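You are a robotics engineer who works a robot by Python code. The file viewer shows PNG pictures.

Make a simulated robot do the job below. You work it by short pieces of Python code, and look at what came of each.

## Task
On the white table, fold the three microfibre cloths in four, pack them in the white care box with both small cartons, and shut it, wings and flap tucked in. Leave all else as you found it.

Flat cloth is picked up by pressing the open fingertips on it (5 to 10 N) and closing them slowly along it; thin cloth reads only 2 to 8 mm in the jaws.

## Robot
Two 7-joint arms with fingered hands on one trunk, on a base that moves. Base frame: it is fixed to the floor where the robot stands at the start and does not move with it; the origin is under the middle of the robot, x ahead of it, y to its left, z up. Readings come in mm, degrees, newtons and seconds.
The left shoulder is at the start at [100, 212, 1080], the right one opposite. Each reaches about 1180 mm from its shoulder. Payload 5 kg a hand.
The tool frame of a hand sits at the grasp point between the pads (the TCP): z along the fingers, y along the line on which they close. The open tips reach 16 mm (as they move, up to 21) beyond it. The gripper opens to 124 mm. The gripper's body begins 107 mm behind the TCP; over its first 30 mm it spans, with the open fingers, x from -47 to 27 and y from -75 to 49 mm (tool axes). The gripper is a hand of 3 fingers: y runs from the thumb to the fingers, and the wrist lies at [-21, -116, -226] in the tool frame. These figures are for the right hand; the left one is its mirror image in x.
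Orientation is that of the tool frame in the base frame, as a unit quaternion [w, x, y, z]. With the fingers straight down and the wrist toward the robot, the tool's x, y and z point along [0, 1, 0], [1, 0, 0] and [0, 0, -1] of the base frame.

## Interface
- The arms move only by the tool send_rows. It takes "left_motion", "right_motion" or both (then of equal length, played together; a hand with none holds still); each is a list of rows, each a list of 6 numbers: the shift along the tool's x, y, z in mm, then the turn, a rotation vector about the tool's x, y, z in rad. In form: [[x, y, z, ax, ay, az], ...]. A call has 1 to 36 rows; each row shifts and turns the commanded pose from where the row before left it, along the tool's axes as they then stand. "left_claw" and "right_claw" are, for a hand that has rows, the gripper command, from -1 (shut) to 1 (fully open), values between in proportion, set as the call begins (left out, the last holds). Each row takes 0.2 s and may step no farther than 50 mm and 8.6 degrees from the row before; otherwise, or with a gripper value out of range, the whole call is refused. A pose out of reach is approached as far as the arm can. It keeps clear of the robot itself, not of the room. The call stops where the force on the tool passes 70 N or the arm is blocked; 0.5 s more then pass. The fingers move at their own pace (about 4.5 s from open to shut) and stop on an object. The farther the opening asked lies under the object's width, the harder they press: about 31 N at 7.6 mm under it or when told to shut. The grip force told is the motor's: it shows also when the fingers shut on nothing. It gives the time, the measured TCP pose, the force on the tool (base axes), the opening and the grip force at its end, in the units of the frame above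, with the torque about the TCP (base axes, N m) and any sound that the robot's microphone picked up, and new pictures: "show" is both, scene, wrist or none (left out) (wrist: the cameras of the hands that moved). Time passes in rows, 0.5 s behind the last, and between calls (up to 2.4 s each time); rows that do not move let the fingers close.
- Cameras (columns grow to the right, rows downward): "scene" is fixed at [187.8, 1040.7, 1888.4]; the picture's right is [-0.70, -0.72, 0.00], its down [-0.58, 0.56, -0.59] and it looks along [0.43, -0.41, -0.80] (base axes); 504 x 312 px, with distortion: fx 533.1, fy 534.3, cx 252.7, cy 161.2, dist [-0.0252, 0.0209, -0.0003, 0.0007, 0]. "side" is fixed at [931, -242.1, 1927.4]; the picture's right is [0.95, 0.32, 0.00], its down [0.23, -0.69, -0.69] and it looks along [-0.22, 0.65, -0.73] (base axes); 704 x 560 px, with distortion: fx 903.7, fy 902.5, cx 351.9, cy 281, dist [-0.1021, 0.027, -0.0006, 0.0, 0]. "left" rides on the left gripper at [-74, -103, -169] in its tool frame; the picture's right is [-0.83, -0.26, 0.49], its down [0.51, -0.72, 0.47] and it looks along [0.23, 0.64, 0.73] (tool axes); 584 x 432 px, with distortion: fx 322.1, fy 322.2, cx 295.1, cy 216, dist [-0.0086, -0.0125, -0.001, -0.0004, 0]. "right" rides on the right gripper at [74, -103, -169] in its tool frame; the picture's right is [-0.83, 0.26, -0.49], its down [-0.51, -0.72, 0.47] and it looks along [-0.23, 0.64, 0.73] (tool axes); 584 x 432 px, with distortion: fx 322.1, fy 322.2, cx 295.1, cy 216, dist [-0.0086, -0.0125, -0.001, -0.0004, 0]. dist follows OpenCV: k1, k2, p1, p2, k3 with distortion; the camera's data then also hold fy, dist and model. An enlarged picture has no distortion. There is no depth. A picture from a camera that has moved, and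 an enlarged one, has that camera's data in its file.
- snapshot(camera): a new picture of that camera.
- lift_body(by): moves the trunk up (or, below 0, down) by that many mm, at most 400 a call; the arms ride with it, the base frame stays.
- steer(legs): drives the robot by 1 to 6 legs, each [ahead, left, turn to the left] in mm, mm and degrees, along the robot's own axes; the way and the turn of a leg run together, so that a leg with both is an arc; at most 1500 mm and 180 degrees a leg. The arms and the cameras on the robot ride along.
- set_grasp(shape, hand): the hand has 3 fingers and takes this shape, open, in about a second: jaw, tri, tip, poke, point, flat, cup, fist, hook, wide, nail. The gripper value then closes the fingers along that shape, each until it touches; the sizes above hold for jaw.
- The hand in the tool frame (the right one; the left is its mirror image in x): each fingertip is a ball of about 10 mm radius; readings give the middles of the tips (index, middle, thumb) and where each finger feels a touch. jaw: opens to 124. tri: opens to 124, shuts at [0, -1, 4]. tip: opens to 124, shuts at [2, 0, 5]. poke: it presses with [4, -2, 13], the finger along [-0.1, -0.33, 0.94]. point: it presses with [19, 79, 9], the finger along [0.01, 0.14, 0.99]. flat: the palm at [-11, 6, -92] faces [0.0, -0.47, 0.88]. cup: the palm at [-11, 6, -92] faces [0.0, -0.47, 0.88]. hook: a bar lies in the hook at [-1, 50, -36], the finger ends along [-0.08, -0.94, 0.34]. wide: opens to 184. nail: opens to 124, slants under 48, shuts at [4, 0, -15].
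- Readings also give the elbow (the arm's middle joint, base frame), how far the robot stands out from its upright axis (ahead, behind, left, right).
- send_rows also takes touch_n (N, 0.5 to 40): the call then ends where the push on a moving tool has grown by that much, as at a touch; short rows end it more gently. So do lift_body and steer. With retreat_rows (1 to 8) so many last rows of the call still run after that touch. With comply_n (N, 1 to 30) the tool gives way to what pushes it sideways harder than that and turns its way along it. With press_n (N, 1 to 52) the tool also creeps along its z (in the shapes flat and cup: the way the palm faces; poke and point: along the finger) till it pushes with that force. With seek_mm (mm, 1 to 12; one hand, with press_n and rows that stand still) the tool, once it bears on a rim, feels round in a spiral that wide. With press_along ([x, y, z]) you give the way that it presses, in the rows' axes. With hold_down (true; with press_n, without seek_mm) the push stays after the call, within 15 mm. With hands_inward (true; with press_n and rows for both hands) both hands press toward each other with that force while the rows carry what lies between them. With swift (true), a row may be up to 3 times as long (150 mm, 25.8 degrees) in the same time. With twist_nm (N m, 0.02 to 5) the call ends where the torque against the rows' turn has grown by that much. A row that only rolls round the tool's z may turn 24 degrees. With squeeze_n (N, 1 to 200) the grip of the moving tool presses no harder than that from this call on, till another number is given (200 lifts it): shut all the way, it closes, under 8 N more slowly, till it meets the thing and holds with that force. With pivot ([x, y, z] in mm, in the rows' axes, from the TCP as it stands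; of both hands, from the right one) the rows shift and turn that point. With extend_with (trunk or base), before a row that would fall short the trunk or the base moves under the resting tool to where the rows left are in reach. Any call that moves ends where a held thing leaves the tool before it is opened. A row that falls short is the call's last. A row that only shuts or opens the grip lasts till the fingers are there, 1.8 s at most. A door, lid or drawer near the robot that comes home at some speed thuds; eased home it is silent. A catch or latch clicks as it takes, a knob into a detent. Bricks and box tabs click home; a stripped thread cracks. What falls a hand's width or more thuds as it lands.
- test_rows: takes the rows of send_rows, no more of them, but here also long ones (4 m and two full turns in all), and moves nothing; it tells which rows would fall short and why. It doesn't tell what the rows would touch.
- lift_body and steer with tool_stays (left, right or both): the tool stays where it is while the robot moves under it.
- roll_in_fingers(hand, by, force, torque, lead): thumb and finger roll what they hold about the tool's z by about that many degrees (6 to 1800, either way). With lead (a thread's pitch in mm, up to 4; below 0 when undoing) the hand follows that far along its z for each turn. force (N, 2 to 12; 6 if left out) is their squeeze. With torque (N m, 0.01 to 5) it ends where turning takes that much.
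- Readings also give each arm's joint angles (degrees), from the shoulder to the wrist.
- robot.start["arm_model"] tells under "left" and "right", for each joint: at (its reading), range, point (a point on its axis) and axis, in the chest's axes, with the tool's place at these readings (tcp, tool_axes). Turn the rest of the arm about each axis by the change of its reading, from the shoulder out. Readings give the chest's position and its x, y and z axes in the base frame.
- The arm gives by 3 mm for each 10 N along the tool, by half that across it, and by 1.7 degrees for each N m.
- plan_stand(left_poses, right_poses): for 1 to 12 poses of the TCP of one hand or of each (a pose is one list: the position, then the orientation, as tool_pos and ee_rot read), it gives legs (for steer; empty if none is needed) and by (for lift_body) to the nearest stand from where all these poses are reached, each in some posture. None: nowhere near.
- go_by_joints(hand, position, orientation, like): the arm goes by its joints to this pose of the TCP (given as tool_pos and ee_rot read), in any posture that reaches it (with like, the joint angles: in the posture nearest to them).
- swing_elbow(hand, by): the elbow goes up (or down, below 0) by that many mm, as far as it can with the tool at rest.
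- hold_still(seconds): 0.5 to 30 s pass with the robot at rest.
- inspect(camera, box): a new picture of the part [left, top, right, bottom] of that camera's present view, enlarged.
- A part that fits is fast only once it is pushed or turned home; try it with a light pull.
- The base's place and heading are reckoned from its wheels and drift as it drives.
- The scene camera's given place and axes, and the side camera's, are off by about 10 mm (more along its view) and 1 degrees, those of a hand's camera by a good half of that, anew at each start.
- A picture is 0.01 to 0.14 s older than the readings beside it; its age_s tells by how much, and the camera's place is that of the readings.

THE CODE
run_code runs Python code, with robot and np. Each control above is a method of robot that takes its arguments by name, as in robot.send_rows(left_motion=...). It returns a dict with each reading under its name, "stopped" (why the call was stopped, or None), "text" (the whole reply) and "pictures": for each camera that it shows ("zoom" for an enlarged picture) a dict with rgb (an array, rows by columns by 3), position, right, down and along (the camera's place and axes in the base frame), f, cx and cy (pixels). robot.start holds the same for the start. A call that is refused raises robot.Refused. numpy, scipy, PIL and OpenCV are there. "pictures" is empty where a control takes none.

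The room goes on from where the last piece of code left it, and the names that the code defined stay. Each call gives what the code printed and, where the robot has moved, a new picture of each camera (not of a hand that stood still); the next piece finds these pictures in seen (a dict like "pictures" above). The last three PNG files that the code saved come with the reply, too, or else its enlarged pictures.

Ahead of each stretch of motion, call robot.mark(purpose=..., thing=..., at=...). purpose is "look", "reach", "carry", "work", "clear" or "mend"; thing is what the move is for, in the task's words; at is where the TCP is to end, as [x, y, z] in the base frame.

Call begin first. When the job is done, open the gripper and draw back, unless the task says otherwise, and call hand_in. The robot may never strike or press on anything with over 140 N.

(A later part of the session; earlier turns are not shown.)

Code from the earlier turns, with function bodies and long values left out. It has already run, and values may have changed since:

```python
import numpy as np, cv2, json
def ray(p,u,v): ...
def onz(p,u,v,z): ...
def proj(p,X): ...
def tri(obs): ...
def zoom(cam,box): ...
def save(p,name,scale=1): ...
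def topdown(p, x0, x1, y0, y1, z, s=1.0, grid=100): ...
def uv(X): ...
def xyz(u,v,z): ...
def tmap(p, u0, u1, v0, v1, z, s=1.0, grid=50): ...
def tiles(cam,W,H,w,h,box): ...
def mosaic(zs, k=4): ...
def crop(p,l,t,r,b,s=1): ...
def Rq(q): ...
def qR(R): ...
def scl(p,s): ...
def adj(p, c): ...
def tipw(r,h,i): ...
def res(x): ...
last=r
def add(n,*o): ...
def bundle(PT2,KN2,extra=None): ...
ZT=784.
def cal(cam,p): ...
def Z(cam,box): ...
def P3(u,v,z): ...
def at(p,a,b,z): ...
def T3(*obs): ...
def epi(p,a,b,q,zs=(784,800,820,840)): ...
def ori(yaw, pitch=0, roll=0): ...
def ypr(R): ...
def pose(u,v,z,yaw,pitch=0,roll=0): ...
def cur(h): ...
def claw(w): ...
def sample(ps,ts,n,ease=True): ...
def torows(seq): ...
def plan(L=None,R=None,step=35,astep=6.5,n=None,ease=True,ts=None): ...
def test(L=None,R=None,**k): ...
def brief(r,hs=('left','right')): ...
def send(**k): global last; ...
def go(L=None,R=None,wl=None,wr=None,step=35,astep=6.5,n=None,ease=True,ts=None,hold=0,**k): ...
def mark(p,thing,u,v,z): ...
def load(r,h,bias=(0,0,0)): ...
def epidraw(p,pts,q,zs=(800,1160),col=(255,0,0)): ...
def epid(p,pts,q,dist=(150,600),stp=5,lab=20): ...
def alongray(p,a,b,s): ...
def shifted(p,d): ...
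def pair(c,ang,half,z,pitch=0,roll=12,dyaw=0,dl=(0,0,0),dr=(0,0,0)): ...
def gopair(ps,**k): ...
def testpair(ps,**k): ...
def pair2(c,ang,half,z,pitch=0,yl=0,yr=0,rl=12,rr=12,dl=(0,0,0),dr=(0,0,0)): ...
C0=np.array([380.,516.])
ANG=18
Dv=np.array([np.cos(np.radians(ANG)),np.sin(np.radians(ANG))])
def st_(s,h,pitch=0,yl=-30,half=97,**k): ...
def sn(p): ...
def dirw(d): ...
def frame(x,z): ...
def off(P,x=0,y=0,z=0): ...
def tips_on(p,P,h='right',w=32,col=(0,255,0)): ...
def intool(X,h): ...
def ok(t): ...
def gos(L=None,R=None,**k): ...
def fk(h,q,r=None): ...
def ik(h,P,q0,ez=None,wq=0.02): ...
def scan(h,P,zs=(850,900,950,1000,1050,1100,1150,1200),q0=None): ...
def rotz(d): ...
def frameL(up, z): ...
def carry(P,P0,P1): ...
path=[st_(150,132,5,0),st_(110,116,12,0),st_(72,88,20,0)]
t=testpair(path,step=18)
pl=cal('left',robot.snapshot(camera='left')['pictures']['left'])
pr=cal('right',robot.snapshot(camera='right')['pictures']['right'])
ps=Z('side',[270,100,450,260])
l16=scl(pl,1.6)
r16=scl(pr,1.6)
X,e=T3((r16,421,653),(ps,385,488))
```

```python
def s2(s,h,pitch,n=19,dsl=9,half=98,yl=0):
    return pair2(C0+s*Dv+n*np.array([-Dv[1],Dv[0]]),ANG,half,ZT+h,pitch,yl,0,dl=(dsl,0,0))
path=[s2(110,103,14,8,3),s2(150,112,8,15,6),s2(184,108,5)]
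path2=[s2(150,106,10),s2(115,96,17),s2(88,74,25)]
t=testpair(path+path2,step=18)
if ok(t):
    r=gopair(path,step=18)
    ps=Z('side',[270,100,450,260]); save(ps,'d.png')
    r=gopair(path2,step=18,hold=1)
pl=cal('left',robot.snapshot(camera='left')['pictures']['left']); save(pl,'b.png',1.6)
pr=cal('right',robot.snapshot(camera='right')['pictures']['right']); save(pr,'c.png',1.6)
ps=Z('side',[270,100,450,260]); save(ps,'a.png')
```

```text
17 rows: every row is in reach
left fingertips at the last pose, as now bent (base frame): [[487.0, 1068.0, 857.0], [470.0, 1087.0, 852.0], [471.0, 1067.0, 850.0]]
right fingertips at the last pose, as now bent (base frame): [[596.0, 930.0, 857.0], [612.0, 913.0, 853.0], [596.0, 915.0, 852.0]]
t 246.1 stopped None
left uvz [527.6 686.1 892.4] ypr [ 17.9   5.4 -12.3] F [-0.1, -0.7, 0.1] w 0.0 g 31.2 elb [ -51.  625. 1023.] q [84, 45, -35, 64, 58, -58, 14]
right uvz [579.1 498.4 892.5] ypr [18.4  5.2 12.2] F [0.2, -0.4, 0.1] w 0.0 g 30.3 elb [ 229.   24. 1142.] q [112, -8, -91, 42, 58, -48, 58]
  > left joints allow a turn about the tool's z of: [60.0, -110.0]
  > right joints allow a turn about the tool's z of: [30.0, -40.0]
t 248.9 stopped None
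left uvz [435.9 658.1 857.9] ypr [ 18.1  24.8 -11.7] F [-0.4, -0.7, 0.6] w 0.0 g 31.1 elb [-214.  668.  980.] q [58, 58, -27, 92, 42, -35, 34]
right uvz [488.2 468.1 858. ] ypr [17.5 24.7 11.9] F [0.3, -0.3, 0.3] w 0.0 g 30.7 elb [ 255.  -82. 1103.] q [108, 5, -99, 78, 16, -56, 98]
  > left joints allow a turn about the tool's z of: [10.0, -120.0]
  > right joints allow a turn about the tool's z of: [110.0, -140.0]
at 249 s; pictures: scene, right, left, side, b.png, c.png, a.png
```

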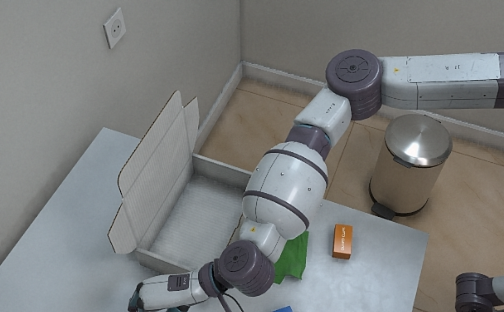

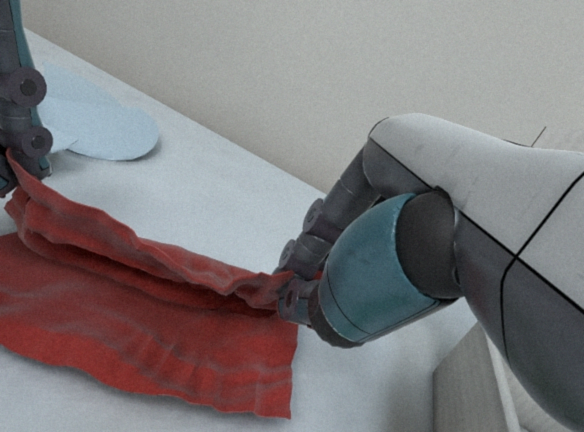

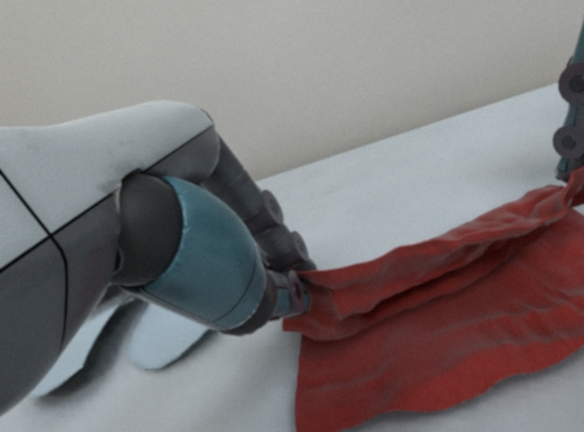

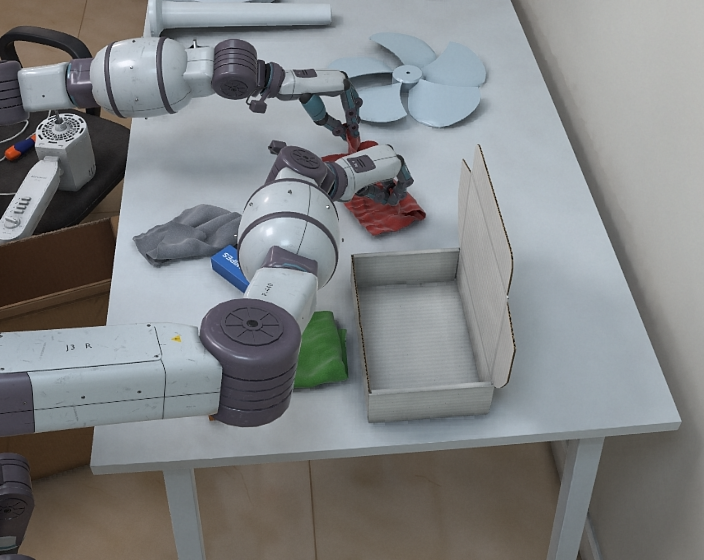

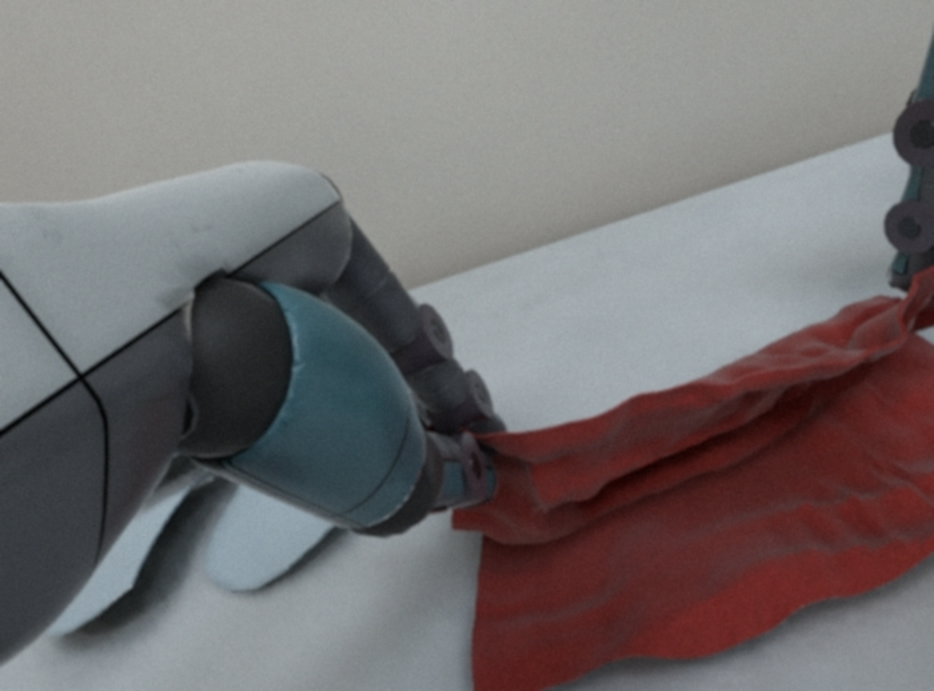

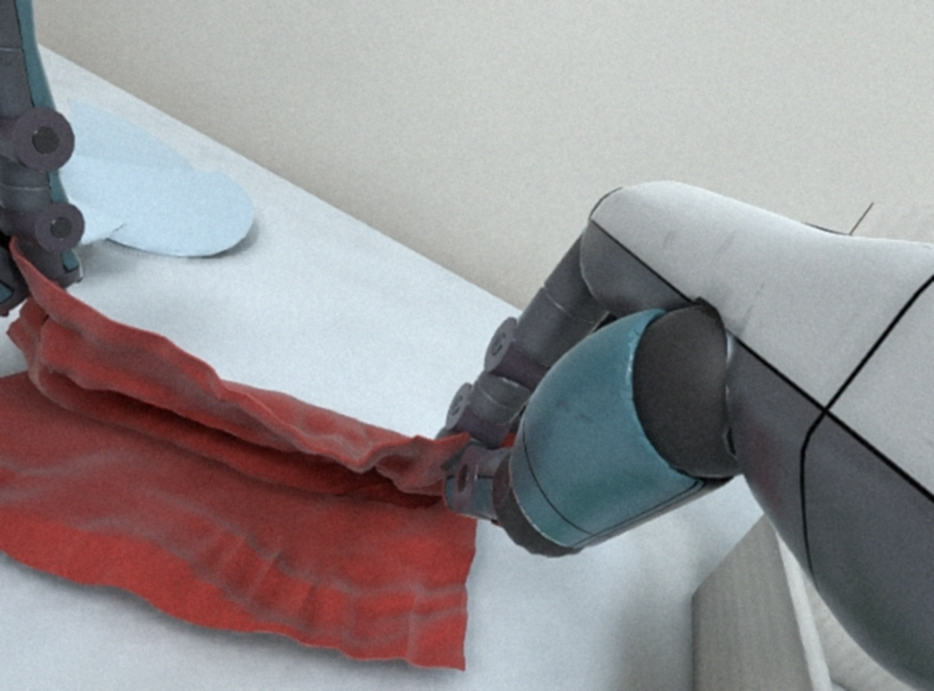

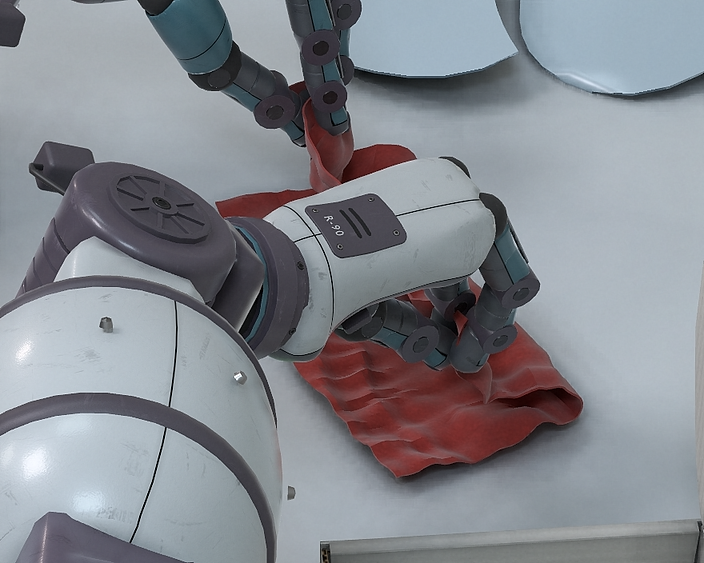

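```python
l16=scl(pl,1.6);r16=scl(pr,1.6)
for nm,(p,a,b,z) in {'L edge':(l16,475,688,784),'L bottom mid':(l16,700,657,786),'L b2':(l16,930,555,786),'R corner':(r16,465,670,786),'R edge':(r16,476,520,790),'R b1':(r16,190,628,788),'R b2':(r16,5,552,788),'side corner':(ps,399,477,788),'side crease':(ps,583,410,795),'side Lcorner':(ps,216,204,788),'side Lcrease':(ps,416,155,795)}.items():
    X=at(p,a,b,z);print(nm,X,sn(X))
print(sn(uv(cur('left')[0])),sn(uv(cur('right')[0])))
```

```text
L edge [388.4 674.2 784. ] [ 56.9 147.9]
L bottom mid [395.4 590.1 786. ] [37.5 65.7]
L b2 [424.4 510.7 786. ] [ 40.6 -18.8]
R corner [461.2 433.3 786. ] [  51.7 -103.7]
R edge [532.7 459.9 790. ] [ 127.8 -100.6]
R b1 [412.2 523.3 788. ] [32.9 -3. ]
R b2 [394.4 588.5 788. ] [36.1 64.5]
side corner [461.2 439.2 788. ] [ 53.5 -98.1]
side crease [561.3 473.8 795. ] [159.4 -96.1]
side Lcorner [382.  667.2 788. ] [ 48.6 143.2]
side Lcrease [497.6 692.5 795. ] [166.4 131.6]
[ 97.  117.9] [ 88.1 -79. ]
at 249 s; pictures: none, as the robot has not moved
```

```python
path=[s2(76,50,31,20.5,3,99),s2(69,26,35,21,0,99)]
t=testpair(path,step=14)
if ok(t): r=gopair(path,step=14,hold=1)
pl=cal('left',robot.snapshot(camera='left')['pictures']['left']); save(pl,'b.png',1.6)
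pr=cal('right',robot.snapshot(camera='right')['pictures']['right']); save(pr,'c.png',1.6)
ps=Z('side',[270,100,450,260]); save(ps,'a.png')
```

```text
6 rows: every row is in reach
left fingertips at the last pose, as now bent (base frame): [[464.0, 1051.0, 810.0], [448.0, 1071.0, 805.0], [449.0, 1052.0, 801.0]]
right fingertips at the last pose, as now bent (base frame): [[582.0, 918.0, 809.0], [598.0, 902.0, 805.0], [583.0, 904.0, 802.0]]
t 250.9 stopped None
left uvz [408.3 651.1 810.2] ypr [ 17.9  34.9 -12.2] F [-0.5, -0.6, 0.2] w 0.0 g 30.4 elb [-264.  641.  927.] q [43, 54, -17, 95, 27, -22, 40]
right uvz [469.7 462.9 809.9] ypr [18.3 35.1 11.9] F [0.5, -0.1, 0.3] w 0.0 g 31.2 elb [ 240.  -92. 1049.] q [102, 6, -101, 80, -5, -58, 108]
  > left joints allow a turn about the tool's z of: [20.0, -110.0]
  > right joints allow a turn about the tool's z of: [130.0, -350.0]
at 251 s; pictures: scene, right, left, side, b.png, c.png, a.png
```

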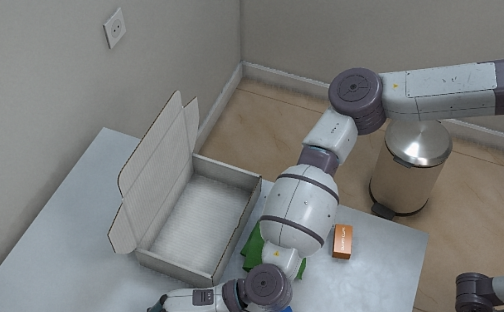

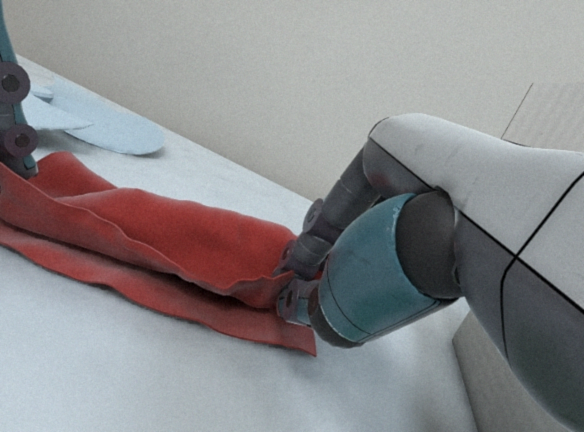

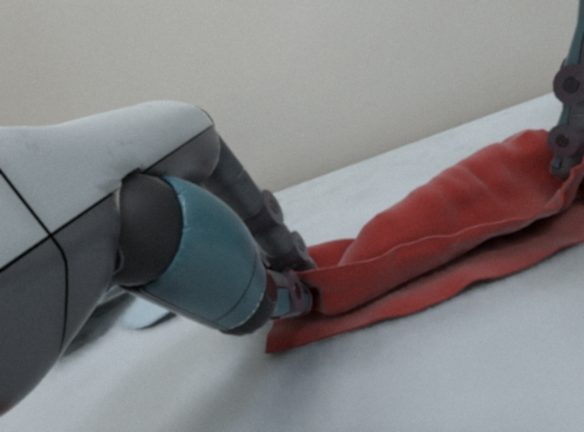

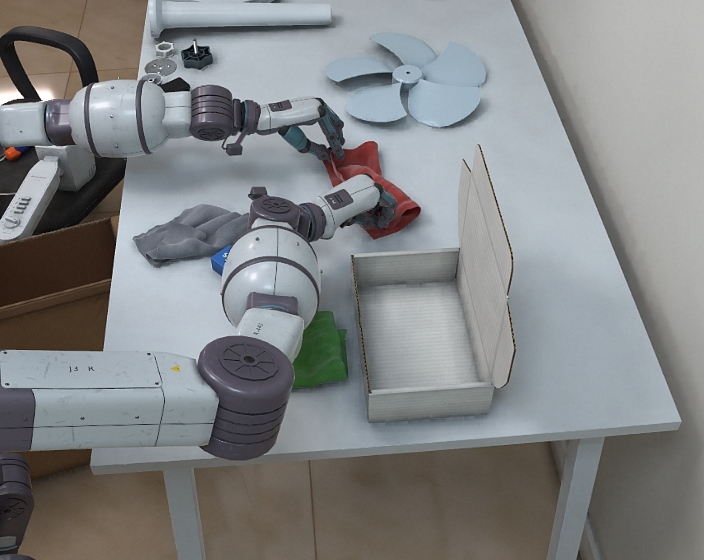

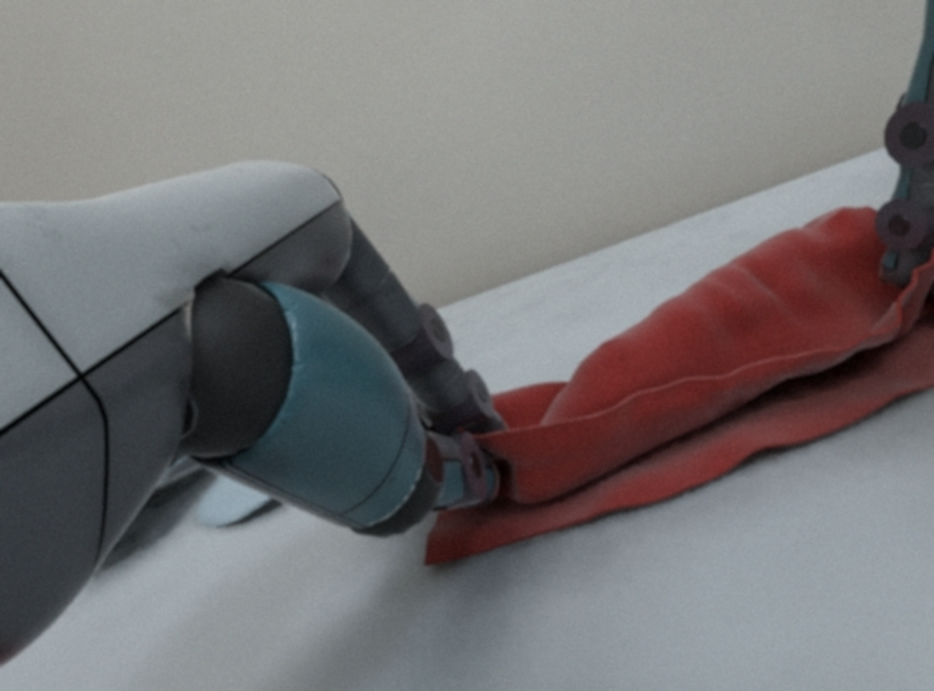

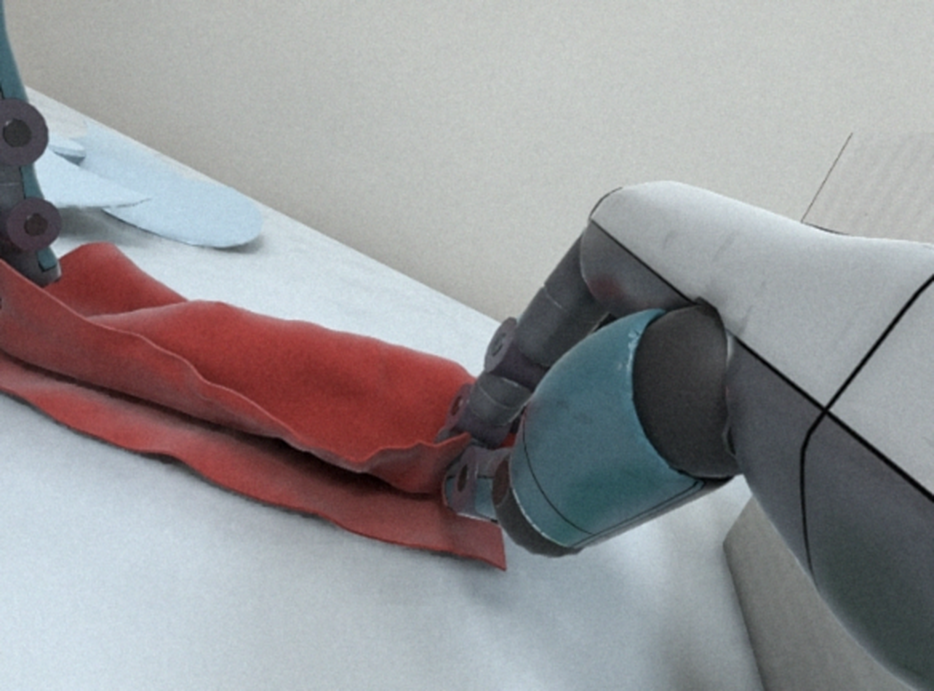

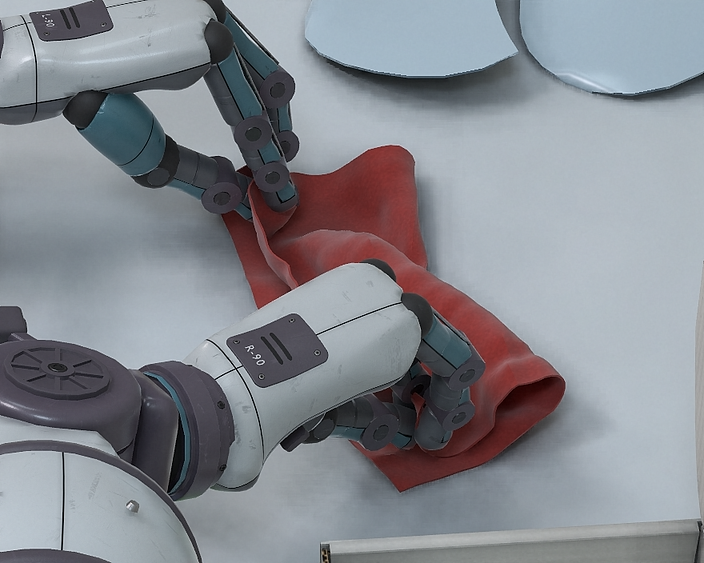

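```python
mark('clear','red cloth',*(C0+0*Dv),880)
p1=[s2(67,34,35,21,0,99)]
p2=[s2(35,38,35,21,0,100),s2(5,75,28,21,0,108)]
t=testpair(p1+p2,step=14)
if ok(t):
    r=gopair(p1,wl=24,wr=24,n=4,hold=1)
    r=gopair(p2,step=14,hold=2)
pl=cal('left',robot.snapshot(camera='left')['pictures']['left']); save(pl,'b.png',1.6)
pr=cal('right',robot.snapshot(camera='right')['pictures']['right']); save(pr,'c.png',1.6)
ps=Z('side',[270,100,450,260]); save(ps,'a.png')
```

```text
9 rows: every row is in reach
left fingertips at the last pose, as now bent (base frame): [[410.0, 1016.0, 859.0], [394.0, 1035.0, 853.0], [395.0, 1015.0, 851.0]]
right fingertips at the last pose, as now bent (base frame): [[540.0, 868.0, 857.0], [556.0, 852.0, 853.0], [540.0, 854.0, 852.0]]
t 252.3 stopped None
left uvz [406.9 651.2 818.4] ypr [ 17.9  35.  -12.1] F [-0.4, -0.5, 0.2] w 25.5 g 0.0 elb [-265.  643.  931.] q [43, 54, -17, 95, 27, -22, 40]
right uvz [468.2 462.8 818.1] ypr [18.3 35.1 12.1] F [0.4, -0.1, 0.8] w 24.4 g 0.0 elb [ 243.  -93. 1056.] q [103, 6, -102, 81, -4, -59, 108]
  > left joints allow a turn about the tool's z of: [20.0, -110.0]
  > right joints allow a turn about the tool's z of: [130.0, -350.0]
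t 254.5 stopped None
left uvz [344.9 639.9 859. ] ypr [ 18.   28.2 -11.8] F [-0.3, -0.3, -0.3] w 25.2 g 0.0 elb [-311.  680.  991.] q [37, 64, -13, 106, 33, -31, 46]
right uvz [410.9 434.9 858.8] ypr [17.8 27.7 12. ] F [0.2, -0.4, 0.0] w 24.4 g 0.0 elb [ 256. -125. 1086.] q [106, 10, -99, 94, 8, -66, 103]
  > left_mean force: [-0.57, -0.6, -0.1]
  > right_mean force: [0.39, -0.42, 0.09]
  > left joints allow a turn about the tool's z of: [20.0, -110.0]
  > right joints allow a turn about the tool's z of: [120.0, -360.0]
at 255 s; pictures: scene, right, left, side, b.png, c.png, a.png
```

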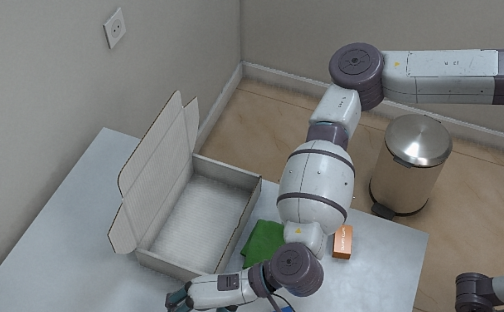

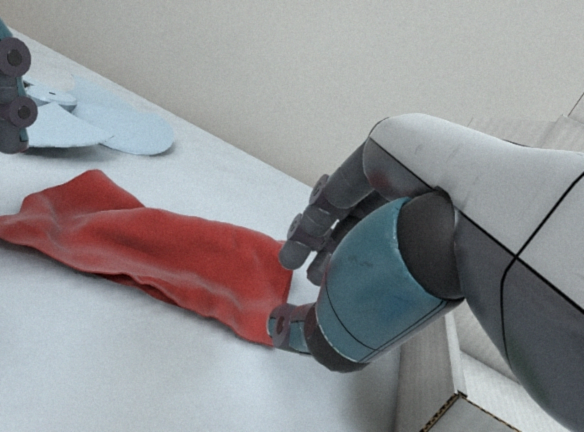

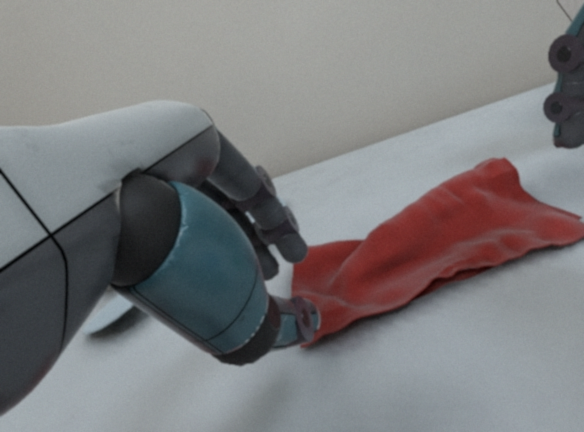

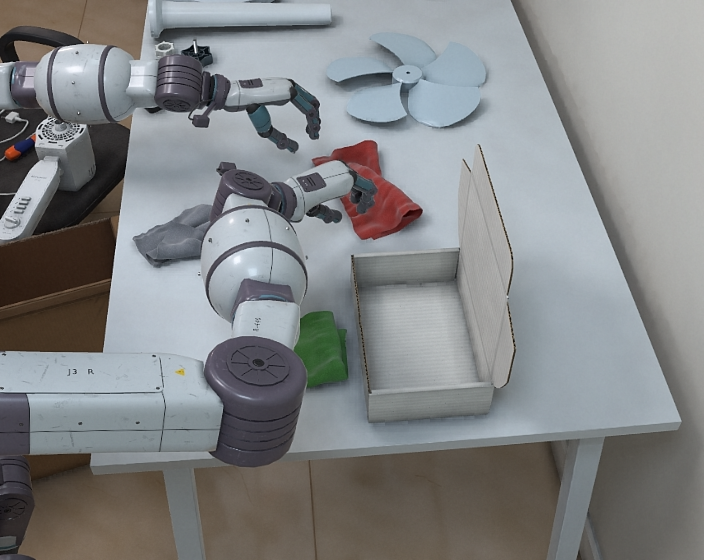

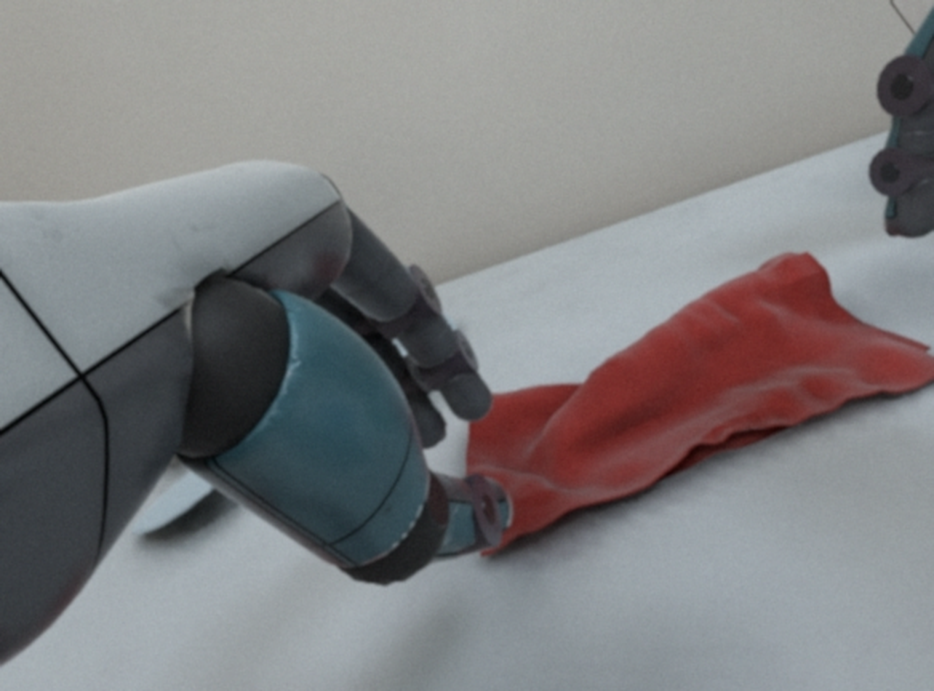

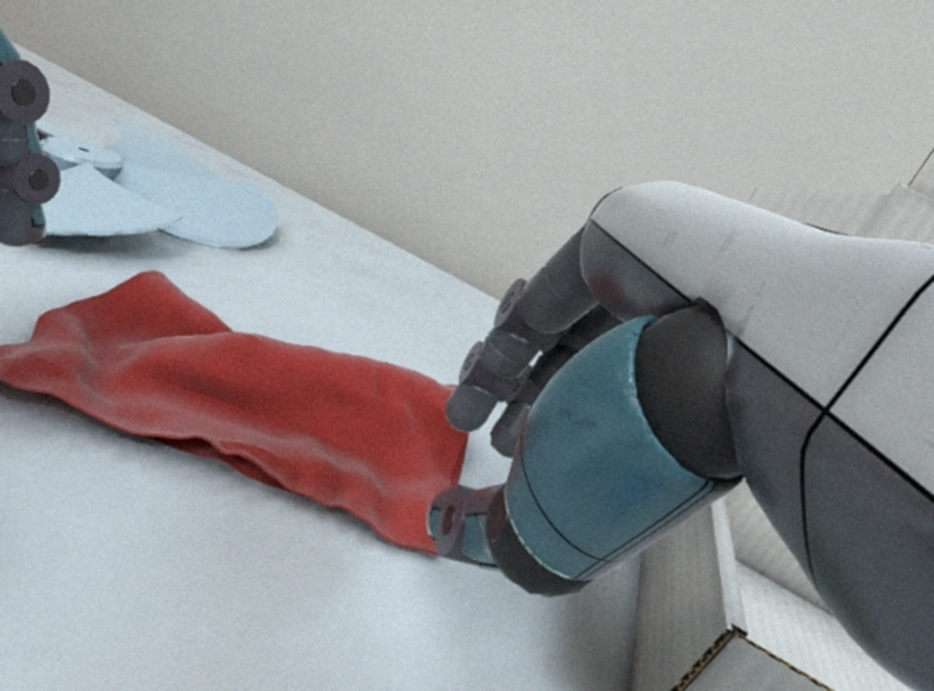

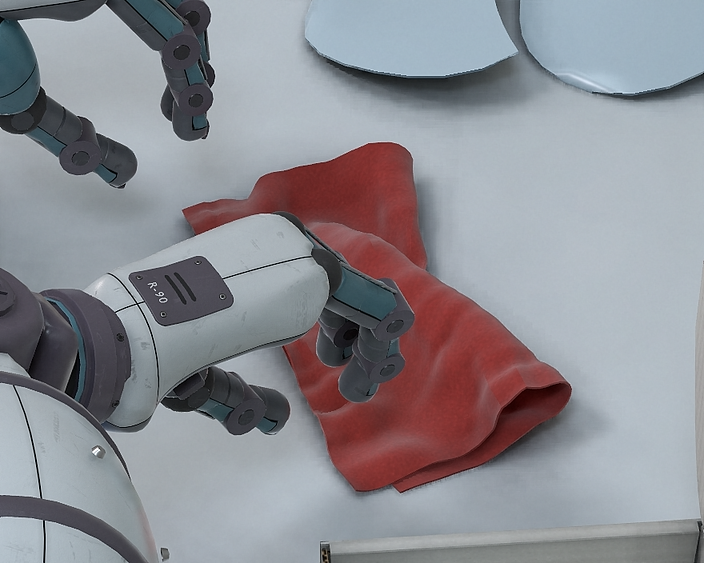

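```python
Nv=np.array([-Dv[1],Dv[0]])
for nm,(p,a,b,z) in {'top R':(ps,358,491,788),'bot R':(ps,400,492,786),'creaseR':(ps,571,390,803),'top L':(ps,183,209,788),'creaseL':(ps,405,148,800)}.items():
    X=at(p,a,b,z);print(nm,X,sn(X))
c=C0+92*Dv+36*Nv;print(c)
Lp=[pose(390,625,880,-25,12,-5),pose(c[0],c[1],845,-72,-0.5,0)]
Rp=[pose(300,370,910,15,15,8),pose(170,330,930,10,0,0)]
t=test(Lp,Rp,step=30)
scan('right',Rp[-1],(1000,1100,1200))
```

```text
top R [439.2 430.8 788. ] [ 29.9 -99.3]
bot R [460.8 430.3 786. ] [  50.3 -106.5]
creaseR [555.5 481.  803. ] [156.1 -87.5]
top L [363.2 664.3 788. ] [ 29.9 146.3]
creaseL [491.3 693.1 800. ] [160.5 134. ]
[456.4 578.7]
19 rows: every row is in reach
left fingertips at the last pose, as now bent (base frame): [[535.0, 986.0, 839.0], [553.0, 1003.0, 839.0], [511.0, 1025.0, 841.0]]
right fingertips at the last pose, as now bent (base frame): [[379.0, 685.0, 924.0], [392.0, 665.0, 924.0], [347.0, 653.0, 925.0]]
1000 [98, 7, -79, 119, 36, -115, 94] 1.0 [ 236.  -99. 1033.]
1100 [107, 8, -86, 119, 44, -109, 102] 0.0 [ 257. -104. 1100.]
1200 [120, 7, -96, 119, 53, -99, 112] 0.0 [ 268. -100. 1200.]
at 255 s; pictures: scene, side
```

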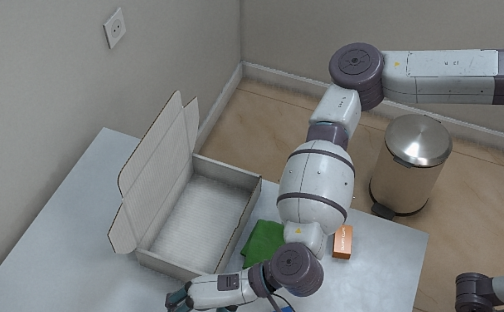

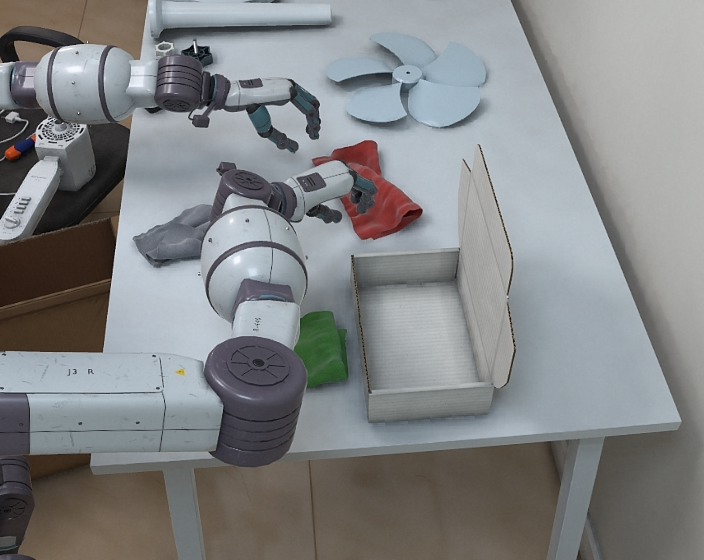

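```python
Rp=[pose(330,370,905,15,15,8),pose(230,300,935,10,0,5)]
mark('reach','red cloth',c[0],c[1],796)
r=gos(Lp,Rp,step=30,wl=66,wr=58,hold=1)
pl=cal('left',robot.snapshot(camera='left')['pictures']['left']); save(pl,'b.png',1.6)
ps=Z('side',[270,100,450,260]); save(ps,'a.png')
pg=Z('side',[115,180,275,290]); save(pg,'c.png')
```

```text
19 rows: every row is in reach
left fingertips at the last pose, as now bent (base frame): [[535.0, 986.0, 839.0], [553.0, 1003.0, 839.0], [511.0, 1025.0, 841.0]]
right fingertips at the last pose, as now bent (base frame): [[446.0, 682.0, 930.0], [459.0, 662.0, 928.0], [414.0, 649.0, 930.0]]
t 258.9 stopped None
left uvz [456.6 579.1 844.2] ypr [-72.   -0.6  -0.5] F [-0.4, -0.2, 0.0] w 63.5 g 0.2 elb [  12.  591. 1053.] q [94, 38, -47, 49, 94, -89, -80]
right uvz [230.1 300.  934.4] ypr [10.   0.2  4.8] F [0.3, -0.4, 0.1] w 55.4 g 0.1 elb [ 269. -178. 1140.] q [112, 17, -89, 120, 46, -97, 102]
  > left joints allow a turn about the tool's z of: [30.0, -240.0]
  > right joints allow a turn about the tool's z of: [70.0, -260.0]
at 259 s; pictures: scene, right, left, side, b.png, a.png, c.png
```

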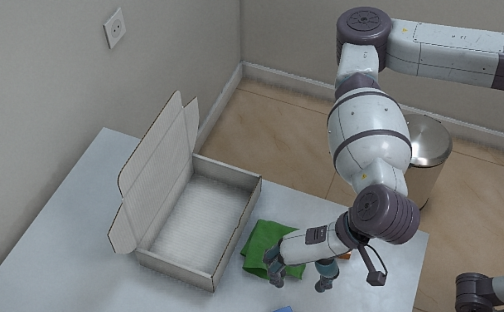

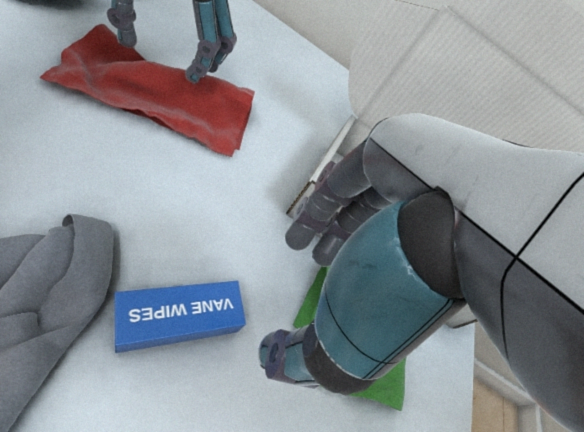

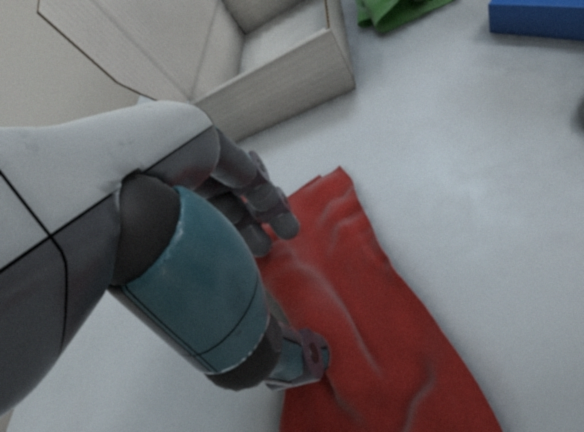

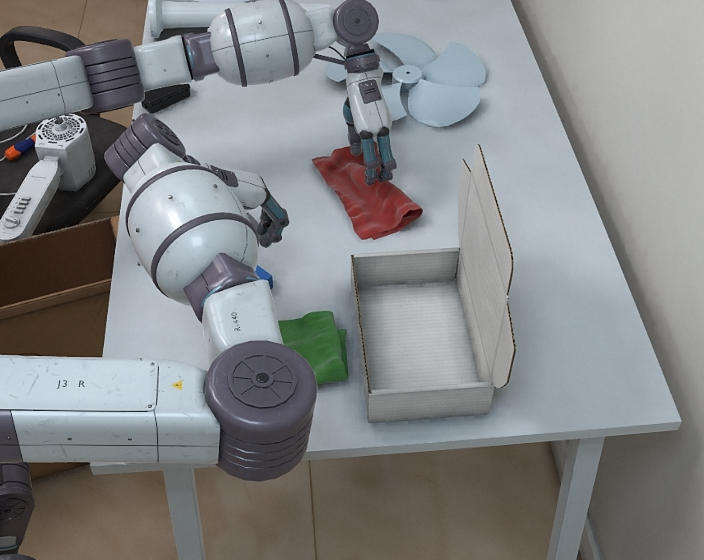

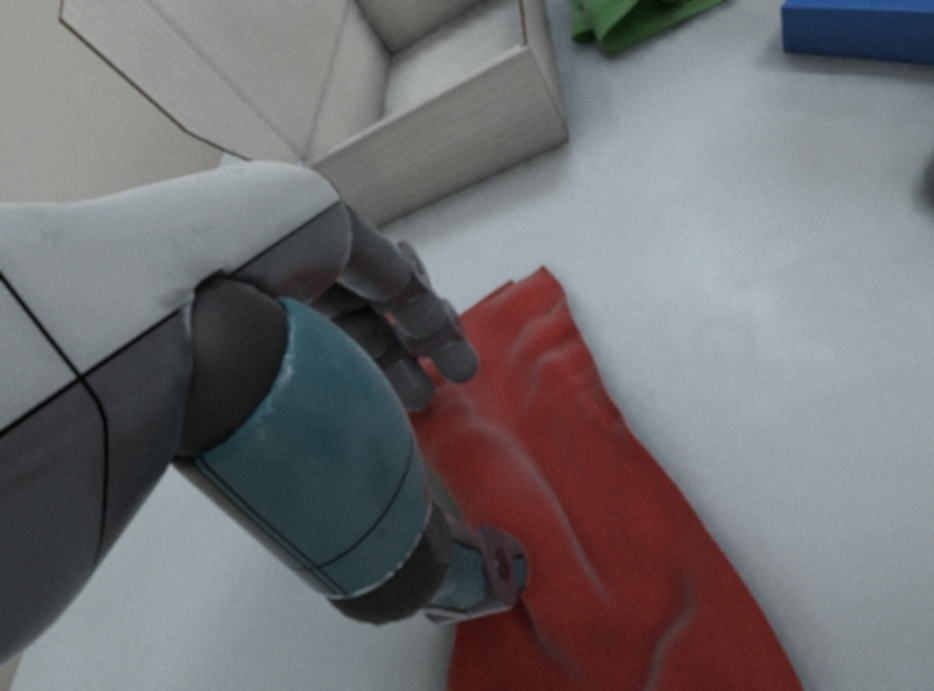

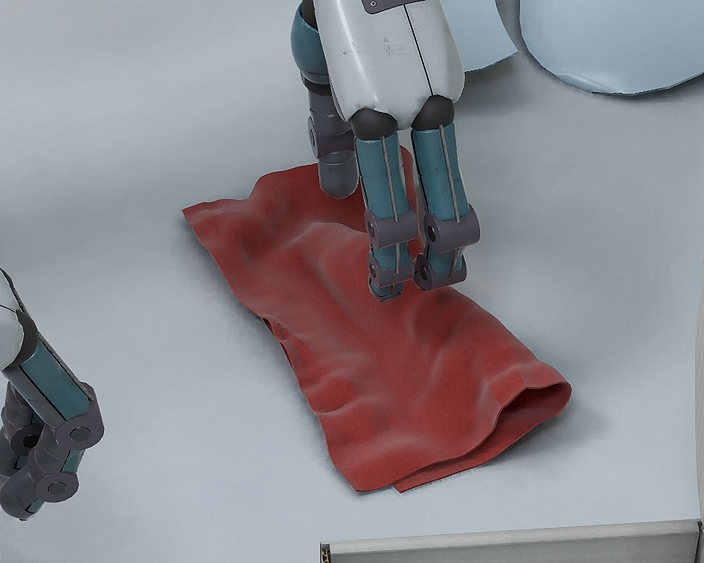

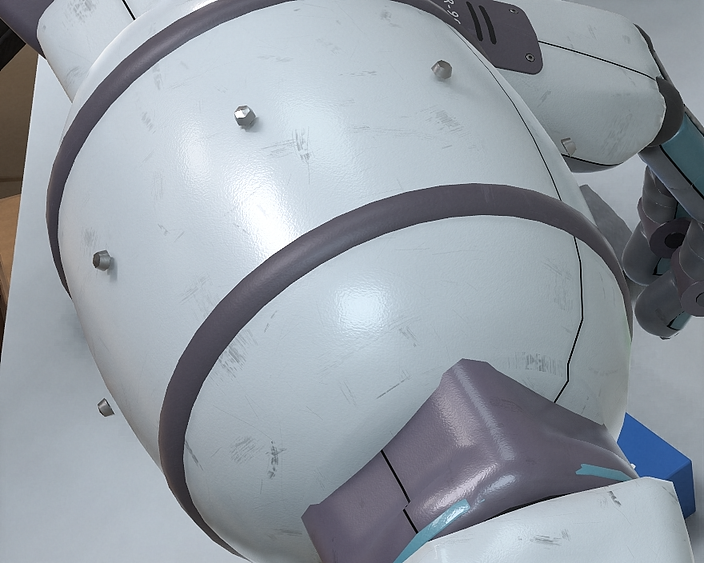

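```python
save(tips_on(ps,cur('left'),'left',63.5),'a.png')
l16=scl(pl,1.6)
for nm,(a,b) in {'top R':(545,266),'bot R':(512,280)}.items():
    X=at(l16,a,b,784);print(nm,X,sn(X))
pr=Z('right',[20,0,280,180]);save(pr,'b.png',1.5)
print(T3((ps,183,209),(scl(pr,1.5),95,268)))
```

```text
top R [436.2 445.6 784. ] [ 31.7 -84.3]
bot R [458.1 447.7 784. ] [ 53.2 -89.1]
(array([362.7, 649.3, 800.3]), [0.0, 0.0])
at 259 s; pictures: a.png, b.png
```

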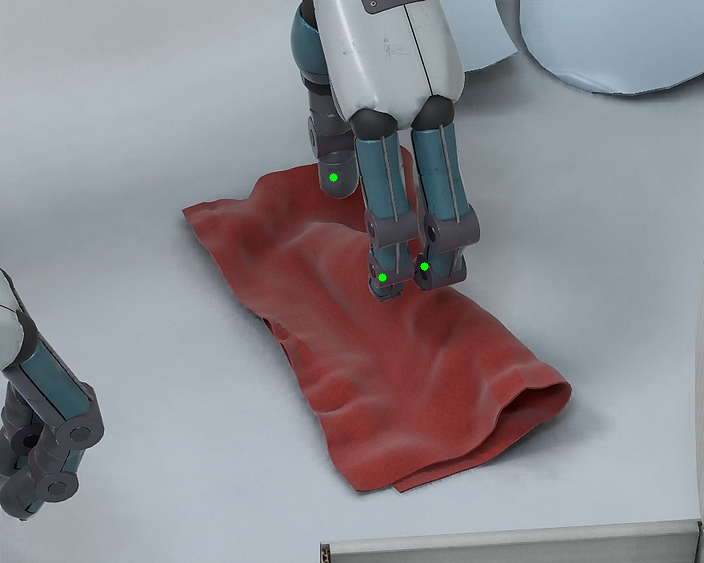

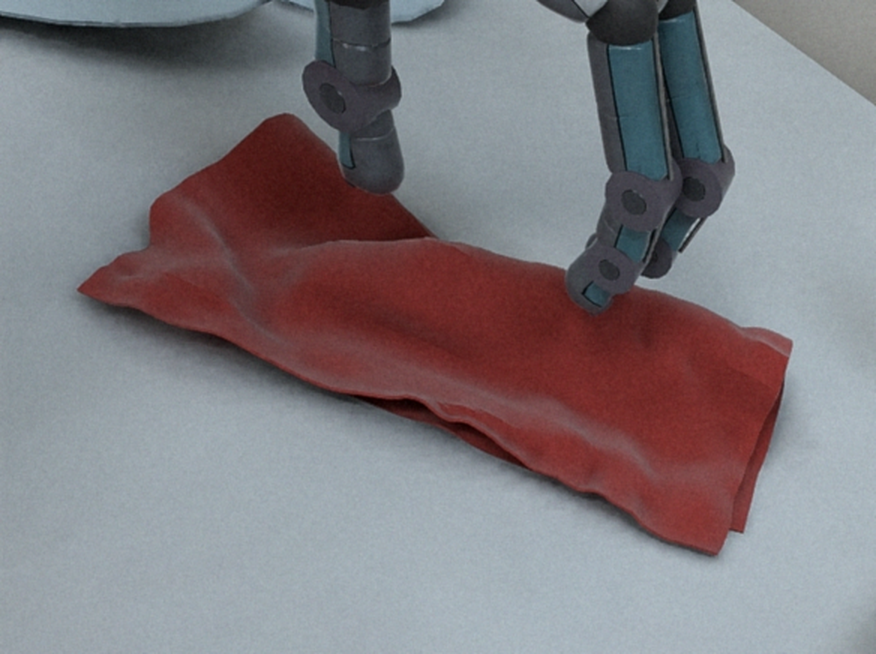

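```python
r15=scl(pr,1.5)
for nm,o in {'top R':((ps,358,491),(r15,718,555)),'bot R':((ps,400,492),(r15,744,533)),'crease R':((ps,571,390),(r15,792,345)),'top L':((ps,183,209),(r15,78,290)),'thumb':((ps,338,178),(r15,376,168)),'index':((ps,385,282),(r15,591,288))}.items():
    X,e=T3(*o);print(nm,X,e,sn(X))
print([sn(uv(tipw(last,'left',i))) for i in range(3)],uv(tipw(last,'left',2)))
```

```text
top R [438.  431.6 783.7] [2.9, 2.9] [ 29.1 -98.2]
bot R [459.7 430.8 781.9] [2.9, 2.9] [  49.5 -105.6]
crease R [552.7 469.2 810.8] [2.5, 2.5] [149.8 -97.9]
top L [362.5 660.2 787.6] [3.0, 3.0] [ 28.  142.5]
thumb [444.6 608.4 844.3] [3.7, 3.7] [90.1 67.9]
index [461.1 524.3 842.7] [3.1, 3.1] [ 79.6 -17.2]
[array([83.1, -6.7]), array([108.3,  -6.8]), array([93. , 80.8])] [443.5 621.5 840.2]
at 259 s; pictures: none, as the robot has not moved
```

```python
c=C0+92*Dv+41*Nv
bias=np.array(last['left_ft_torque'])
r=go(L=[pose(c[0],c[1],803,-72,-0.5,0)],wl=66,step=12)
r=send(left_motion=[[0]*6]*7,press_n=9)
print(load(r,'left',bias), r['left_ft_torque'])
pr=Z('right',[20,0,280,180]);save(pr,'b.png',1.5)
```

```text
t 260.3 stopped None
left uvz [454.9 582.6 803.4] ypr [-72.   -0.7   0. ] F [-0.1, -0.3, 0.0] w 63.5 g 0.0 elb [  11.  585. 1037.] q [92, 38, -47, 47, 93, -87, -83]
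  > left joints allow a turn about the tool's z of: [30.0, -240.0]
t 262.5 stopped None
left uvz [455.  582.5 793.3] ypr [-72.1  -0.3   0.5] F [-1.0, 0.1, 10.7] w 65.8 g 0.0 elb [  11.  583. 1032.] q [91, 37, -46, 46, 93, -86, -84]
  > left_mean force: [-0.41, -0.31, 5.58]
  > right_mean force: [0.27, -0.42, 0.18]
  > left joints allow a turn about the tool's z of: [30.0, -240.0]
[-1.3 -3.5] [0.08, 0.0, 0.04]
at 262 s; pictures: scene, left, side, b.png
```

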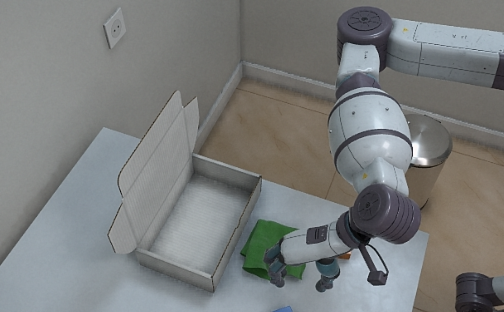

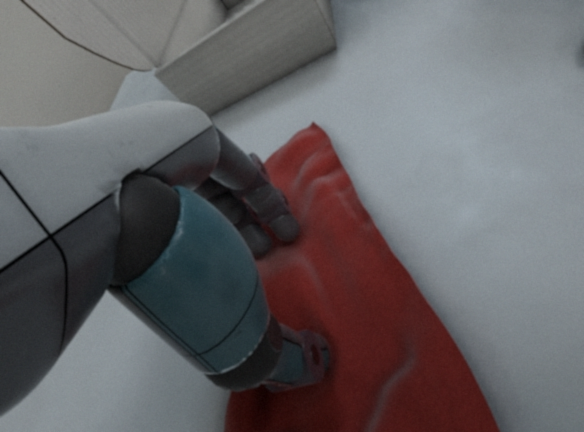

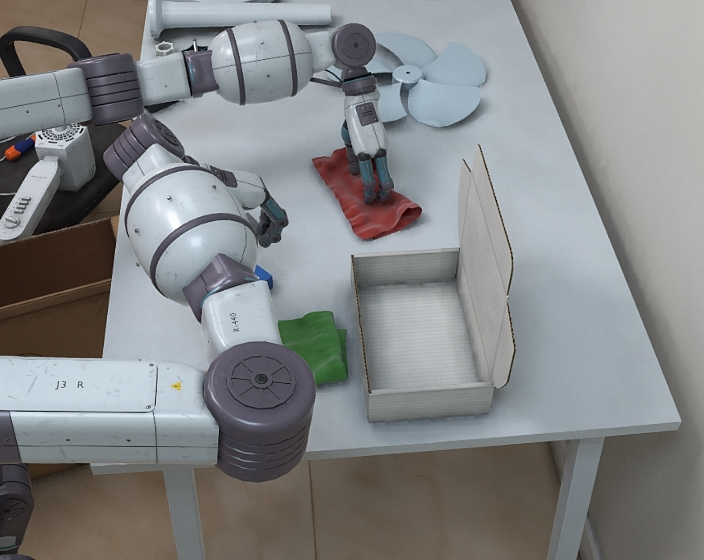

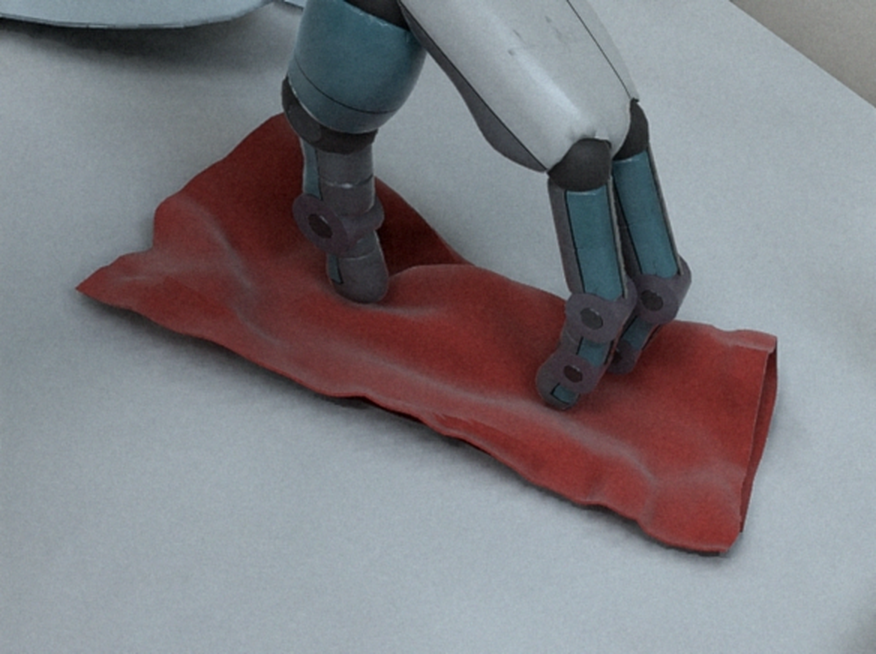

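```python
r15=scl(pr,1.5)
for nm,(a,b,z) in {'thumb':(364,279,795),'index':(556,386,795),'L end':(78,290,787),'L end2':(160,205,800),'R end':(722,553,784),'R end b':(744,533,783)}.items(): print(nm,sn(at(r15,a,b,z)))
mark('work','red cloth',c[0],c[1],794)
r=send(left_motion=[[0]*6]*14,left_claw=-1,press_n=10)
pr=Z('right',[20,0,280,180]);save(pr,'b.png',1.5)
ps=Z('side',[270,100,450,260]); save(ps,'a.png')
```

```text
thumb [84.8 67.7]
index [ 70.8 -14.7]
L end [ 25.4 140.3]
L end2 [ 70.6 135.1]
R end [  27.1 -100.7]
R end b [  44.6 -106.8]
t 268.2 stopped None
left uvz [455.6 582.6 793.8] ypr [-72.   -0.5   0.6] F [-0.2, 0.7, 10.5] w 0.0 g 30.4 elb [  12.  583. 1033.] q [91, 37, -46, 46, 93, -86, -84]
  > left_mean force: [-0.22, 0.82, 10.11]
  > right_mean force: [0.23, -0.33, 0.18]
  > left joints allow a turn about the tool's z of: [30.0, -240.0]
at 268 s; pictures: scene, left, side, b.png, a.png
```

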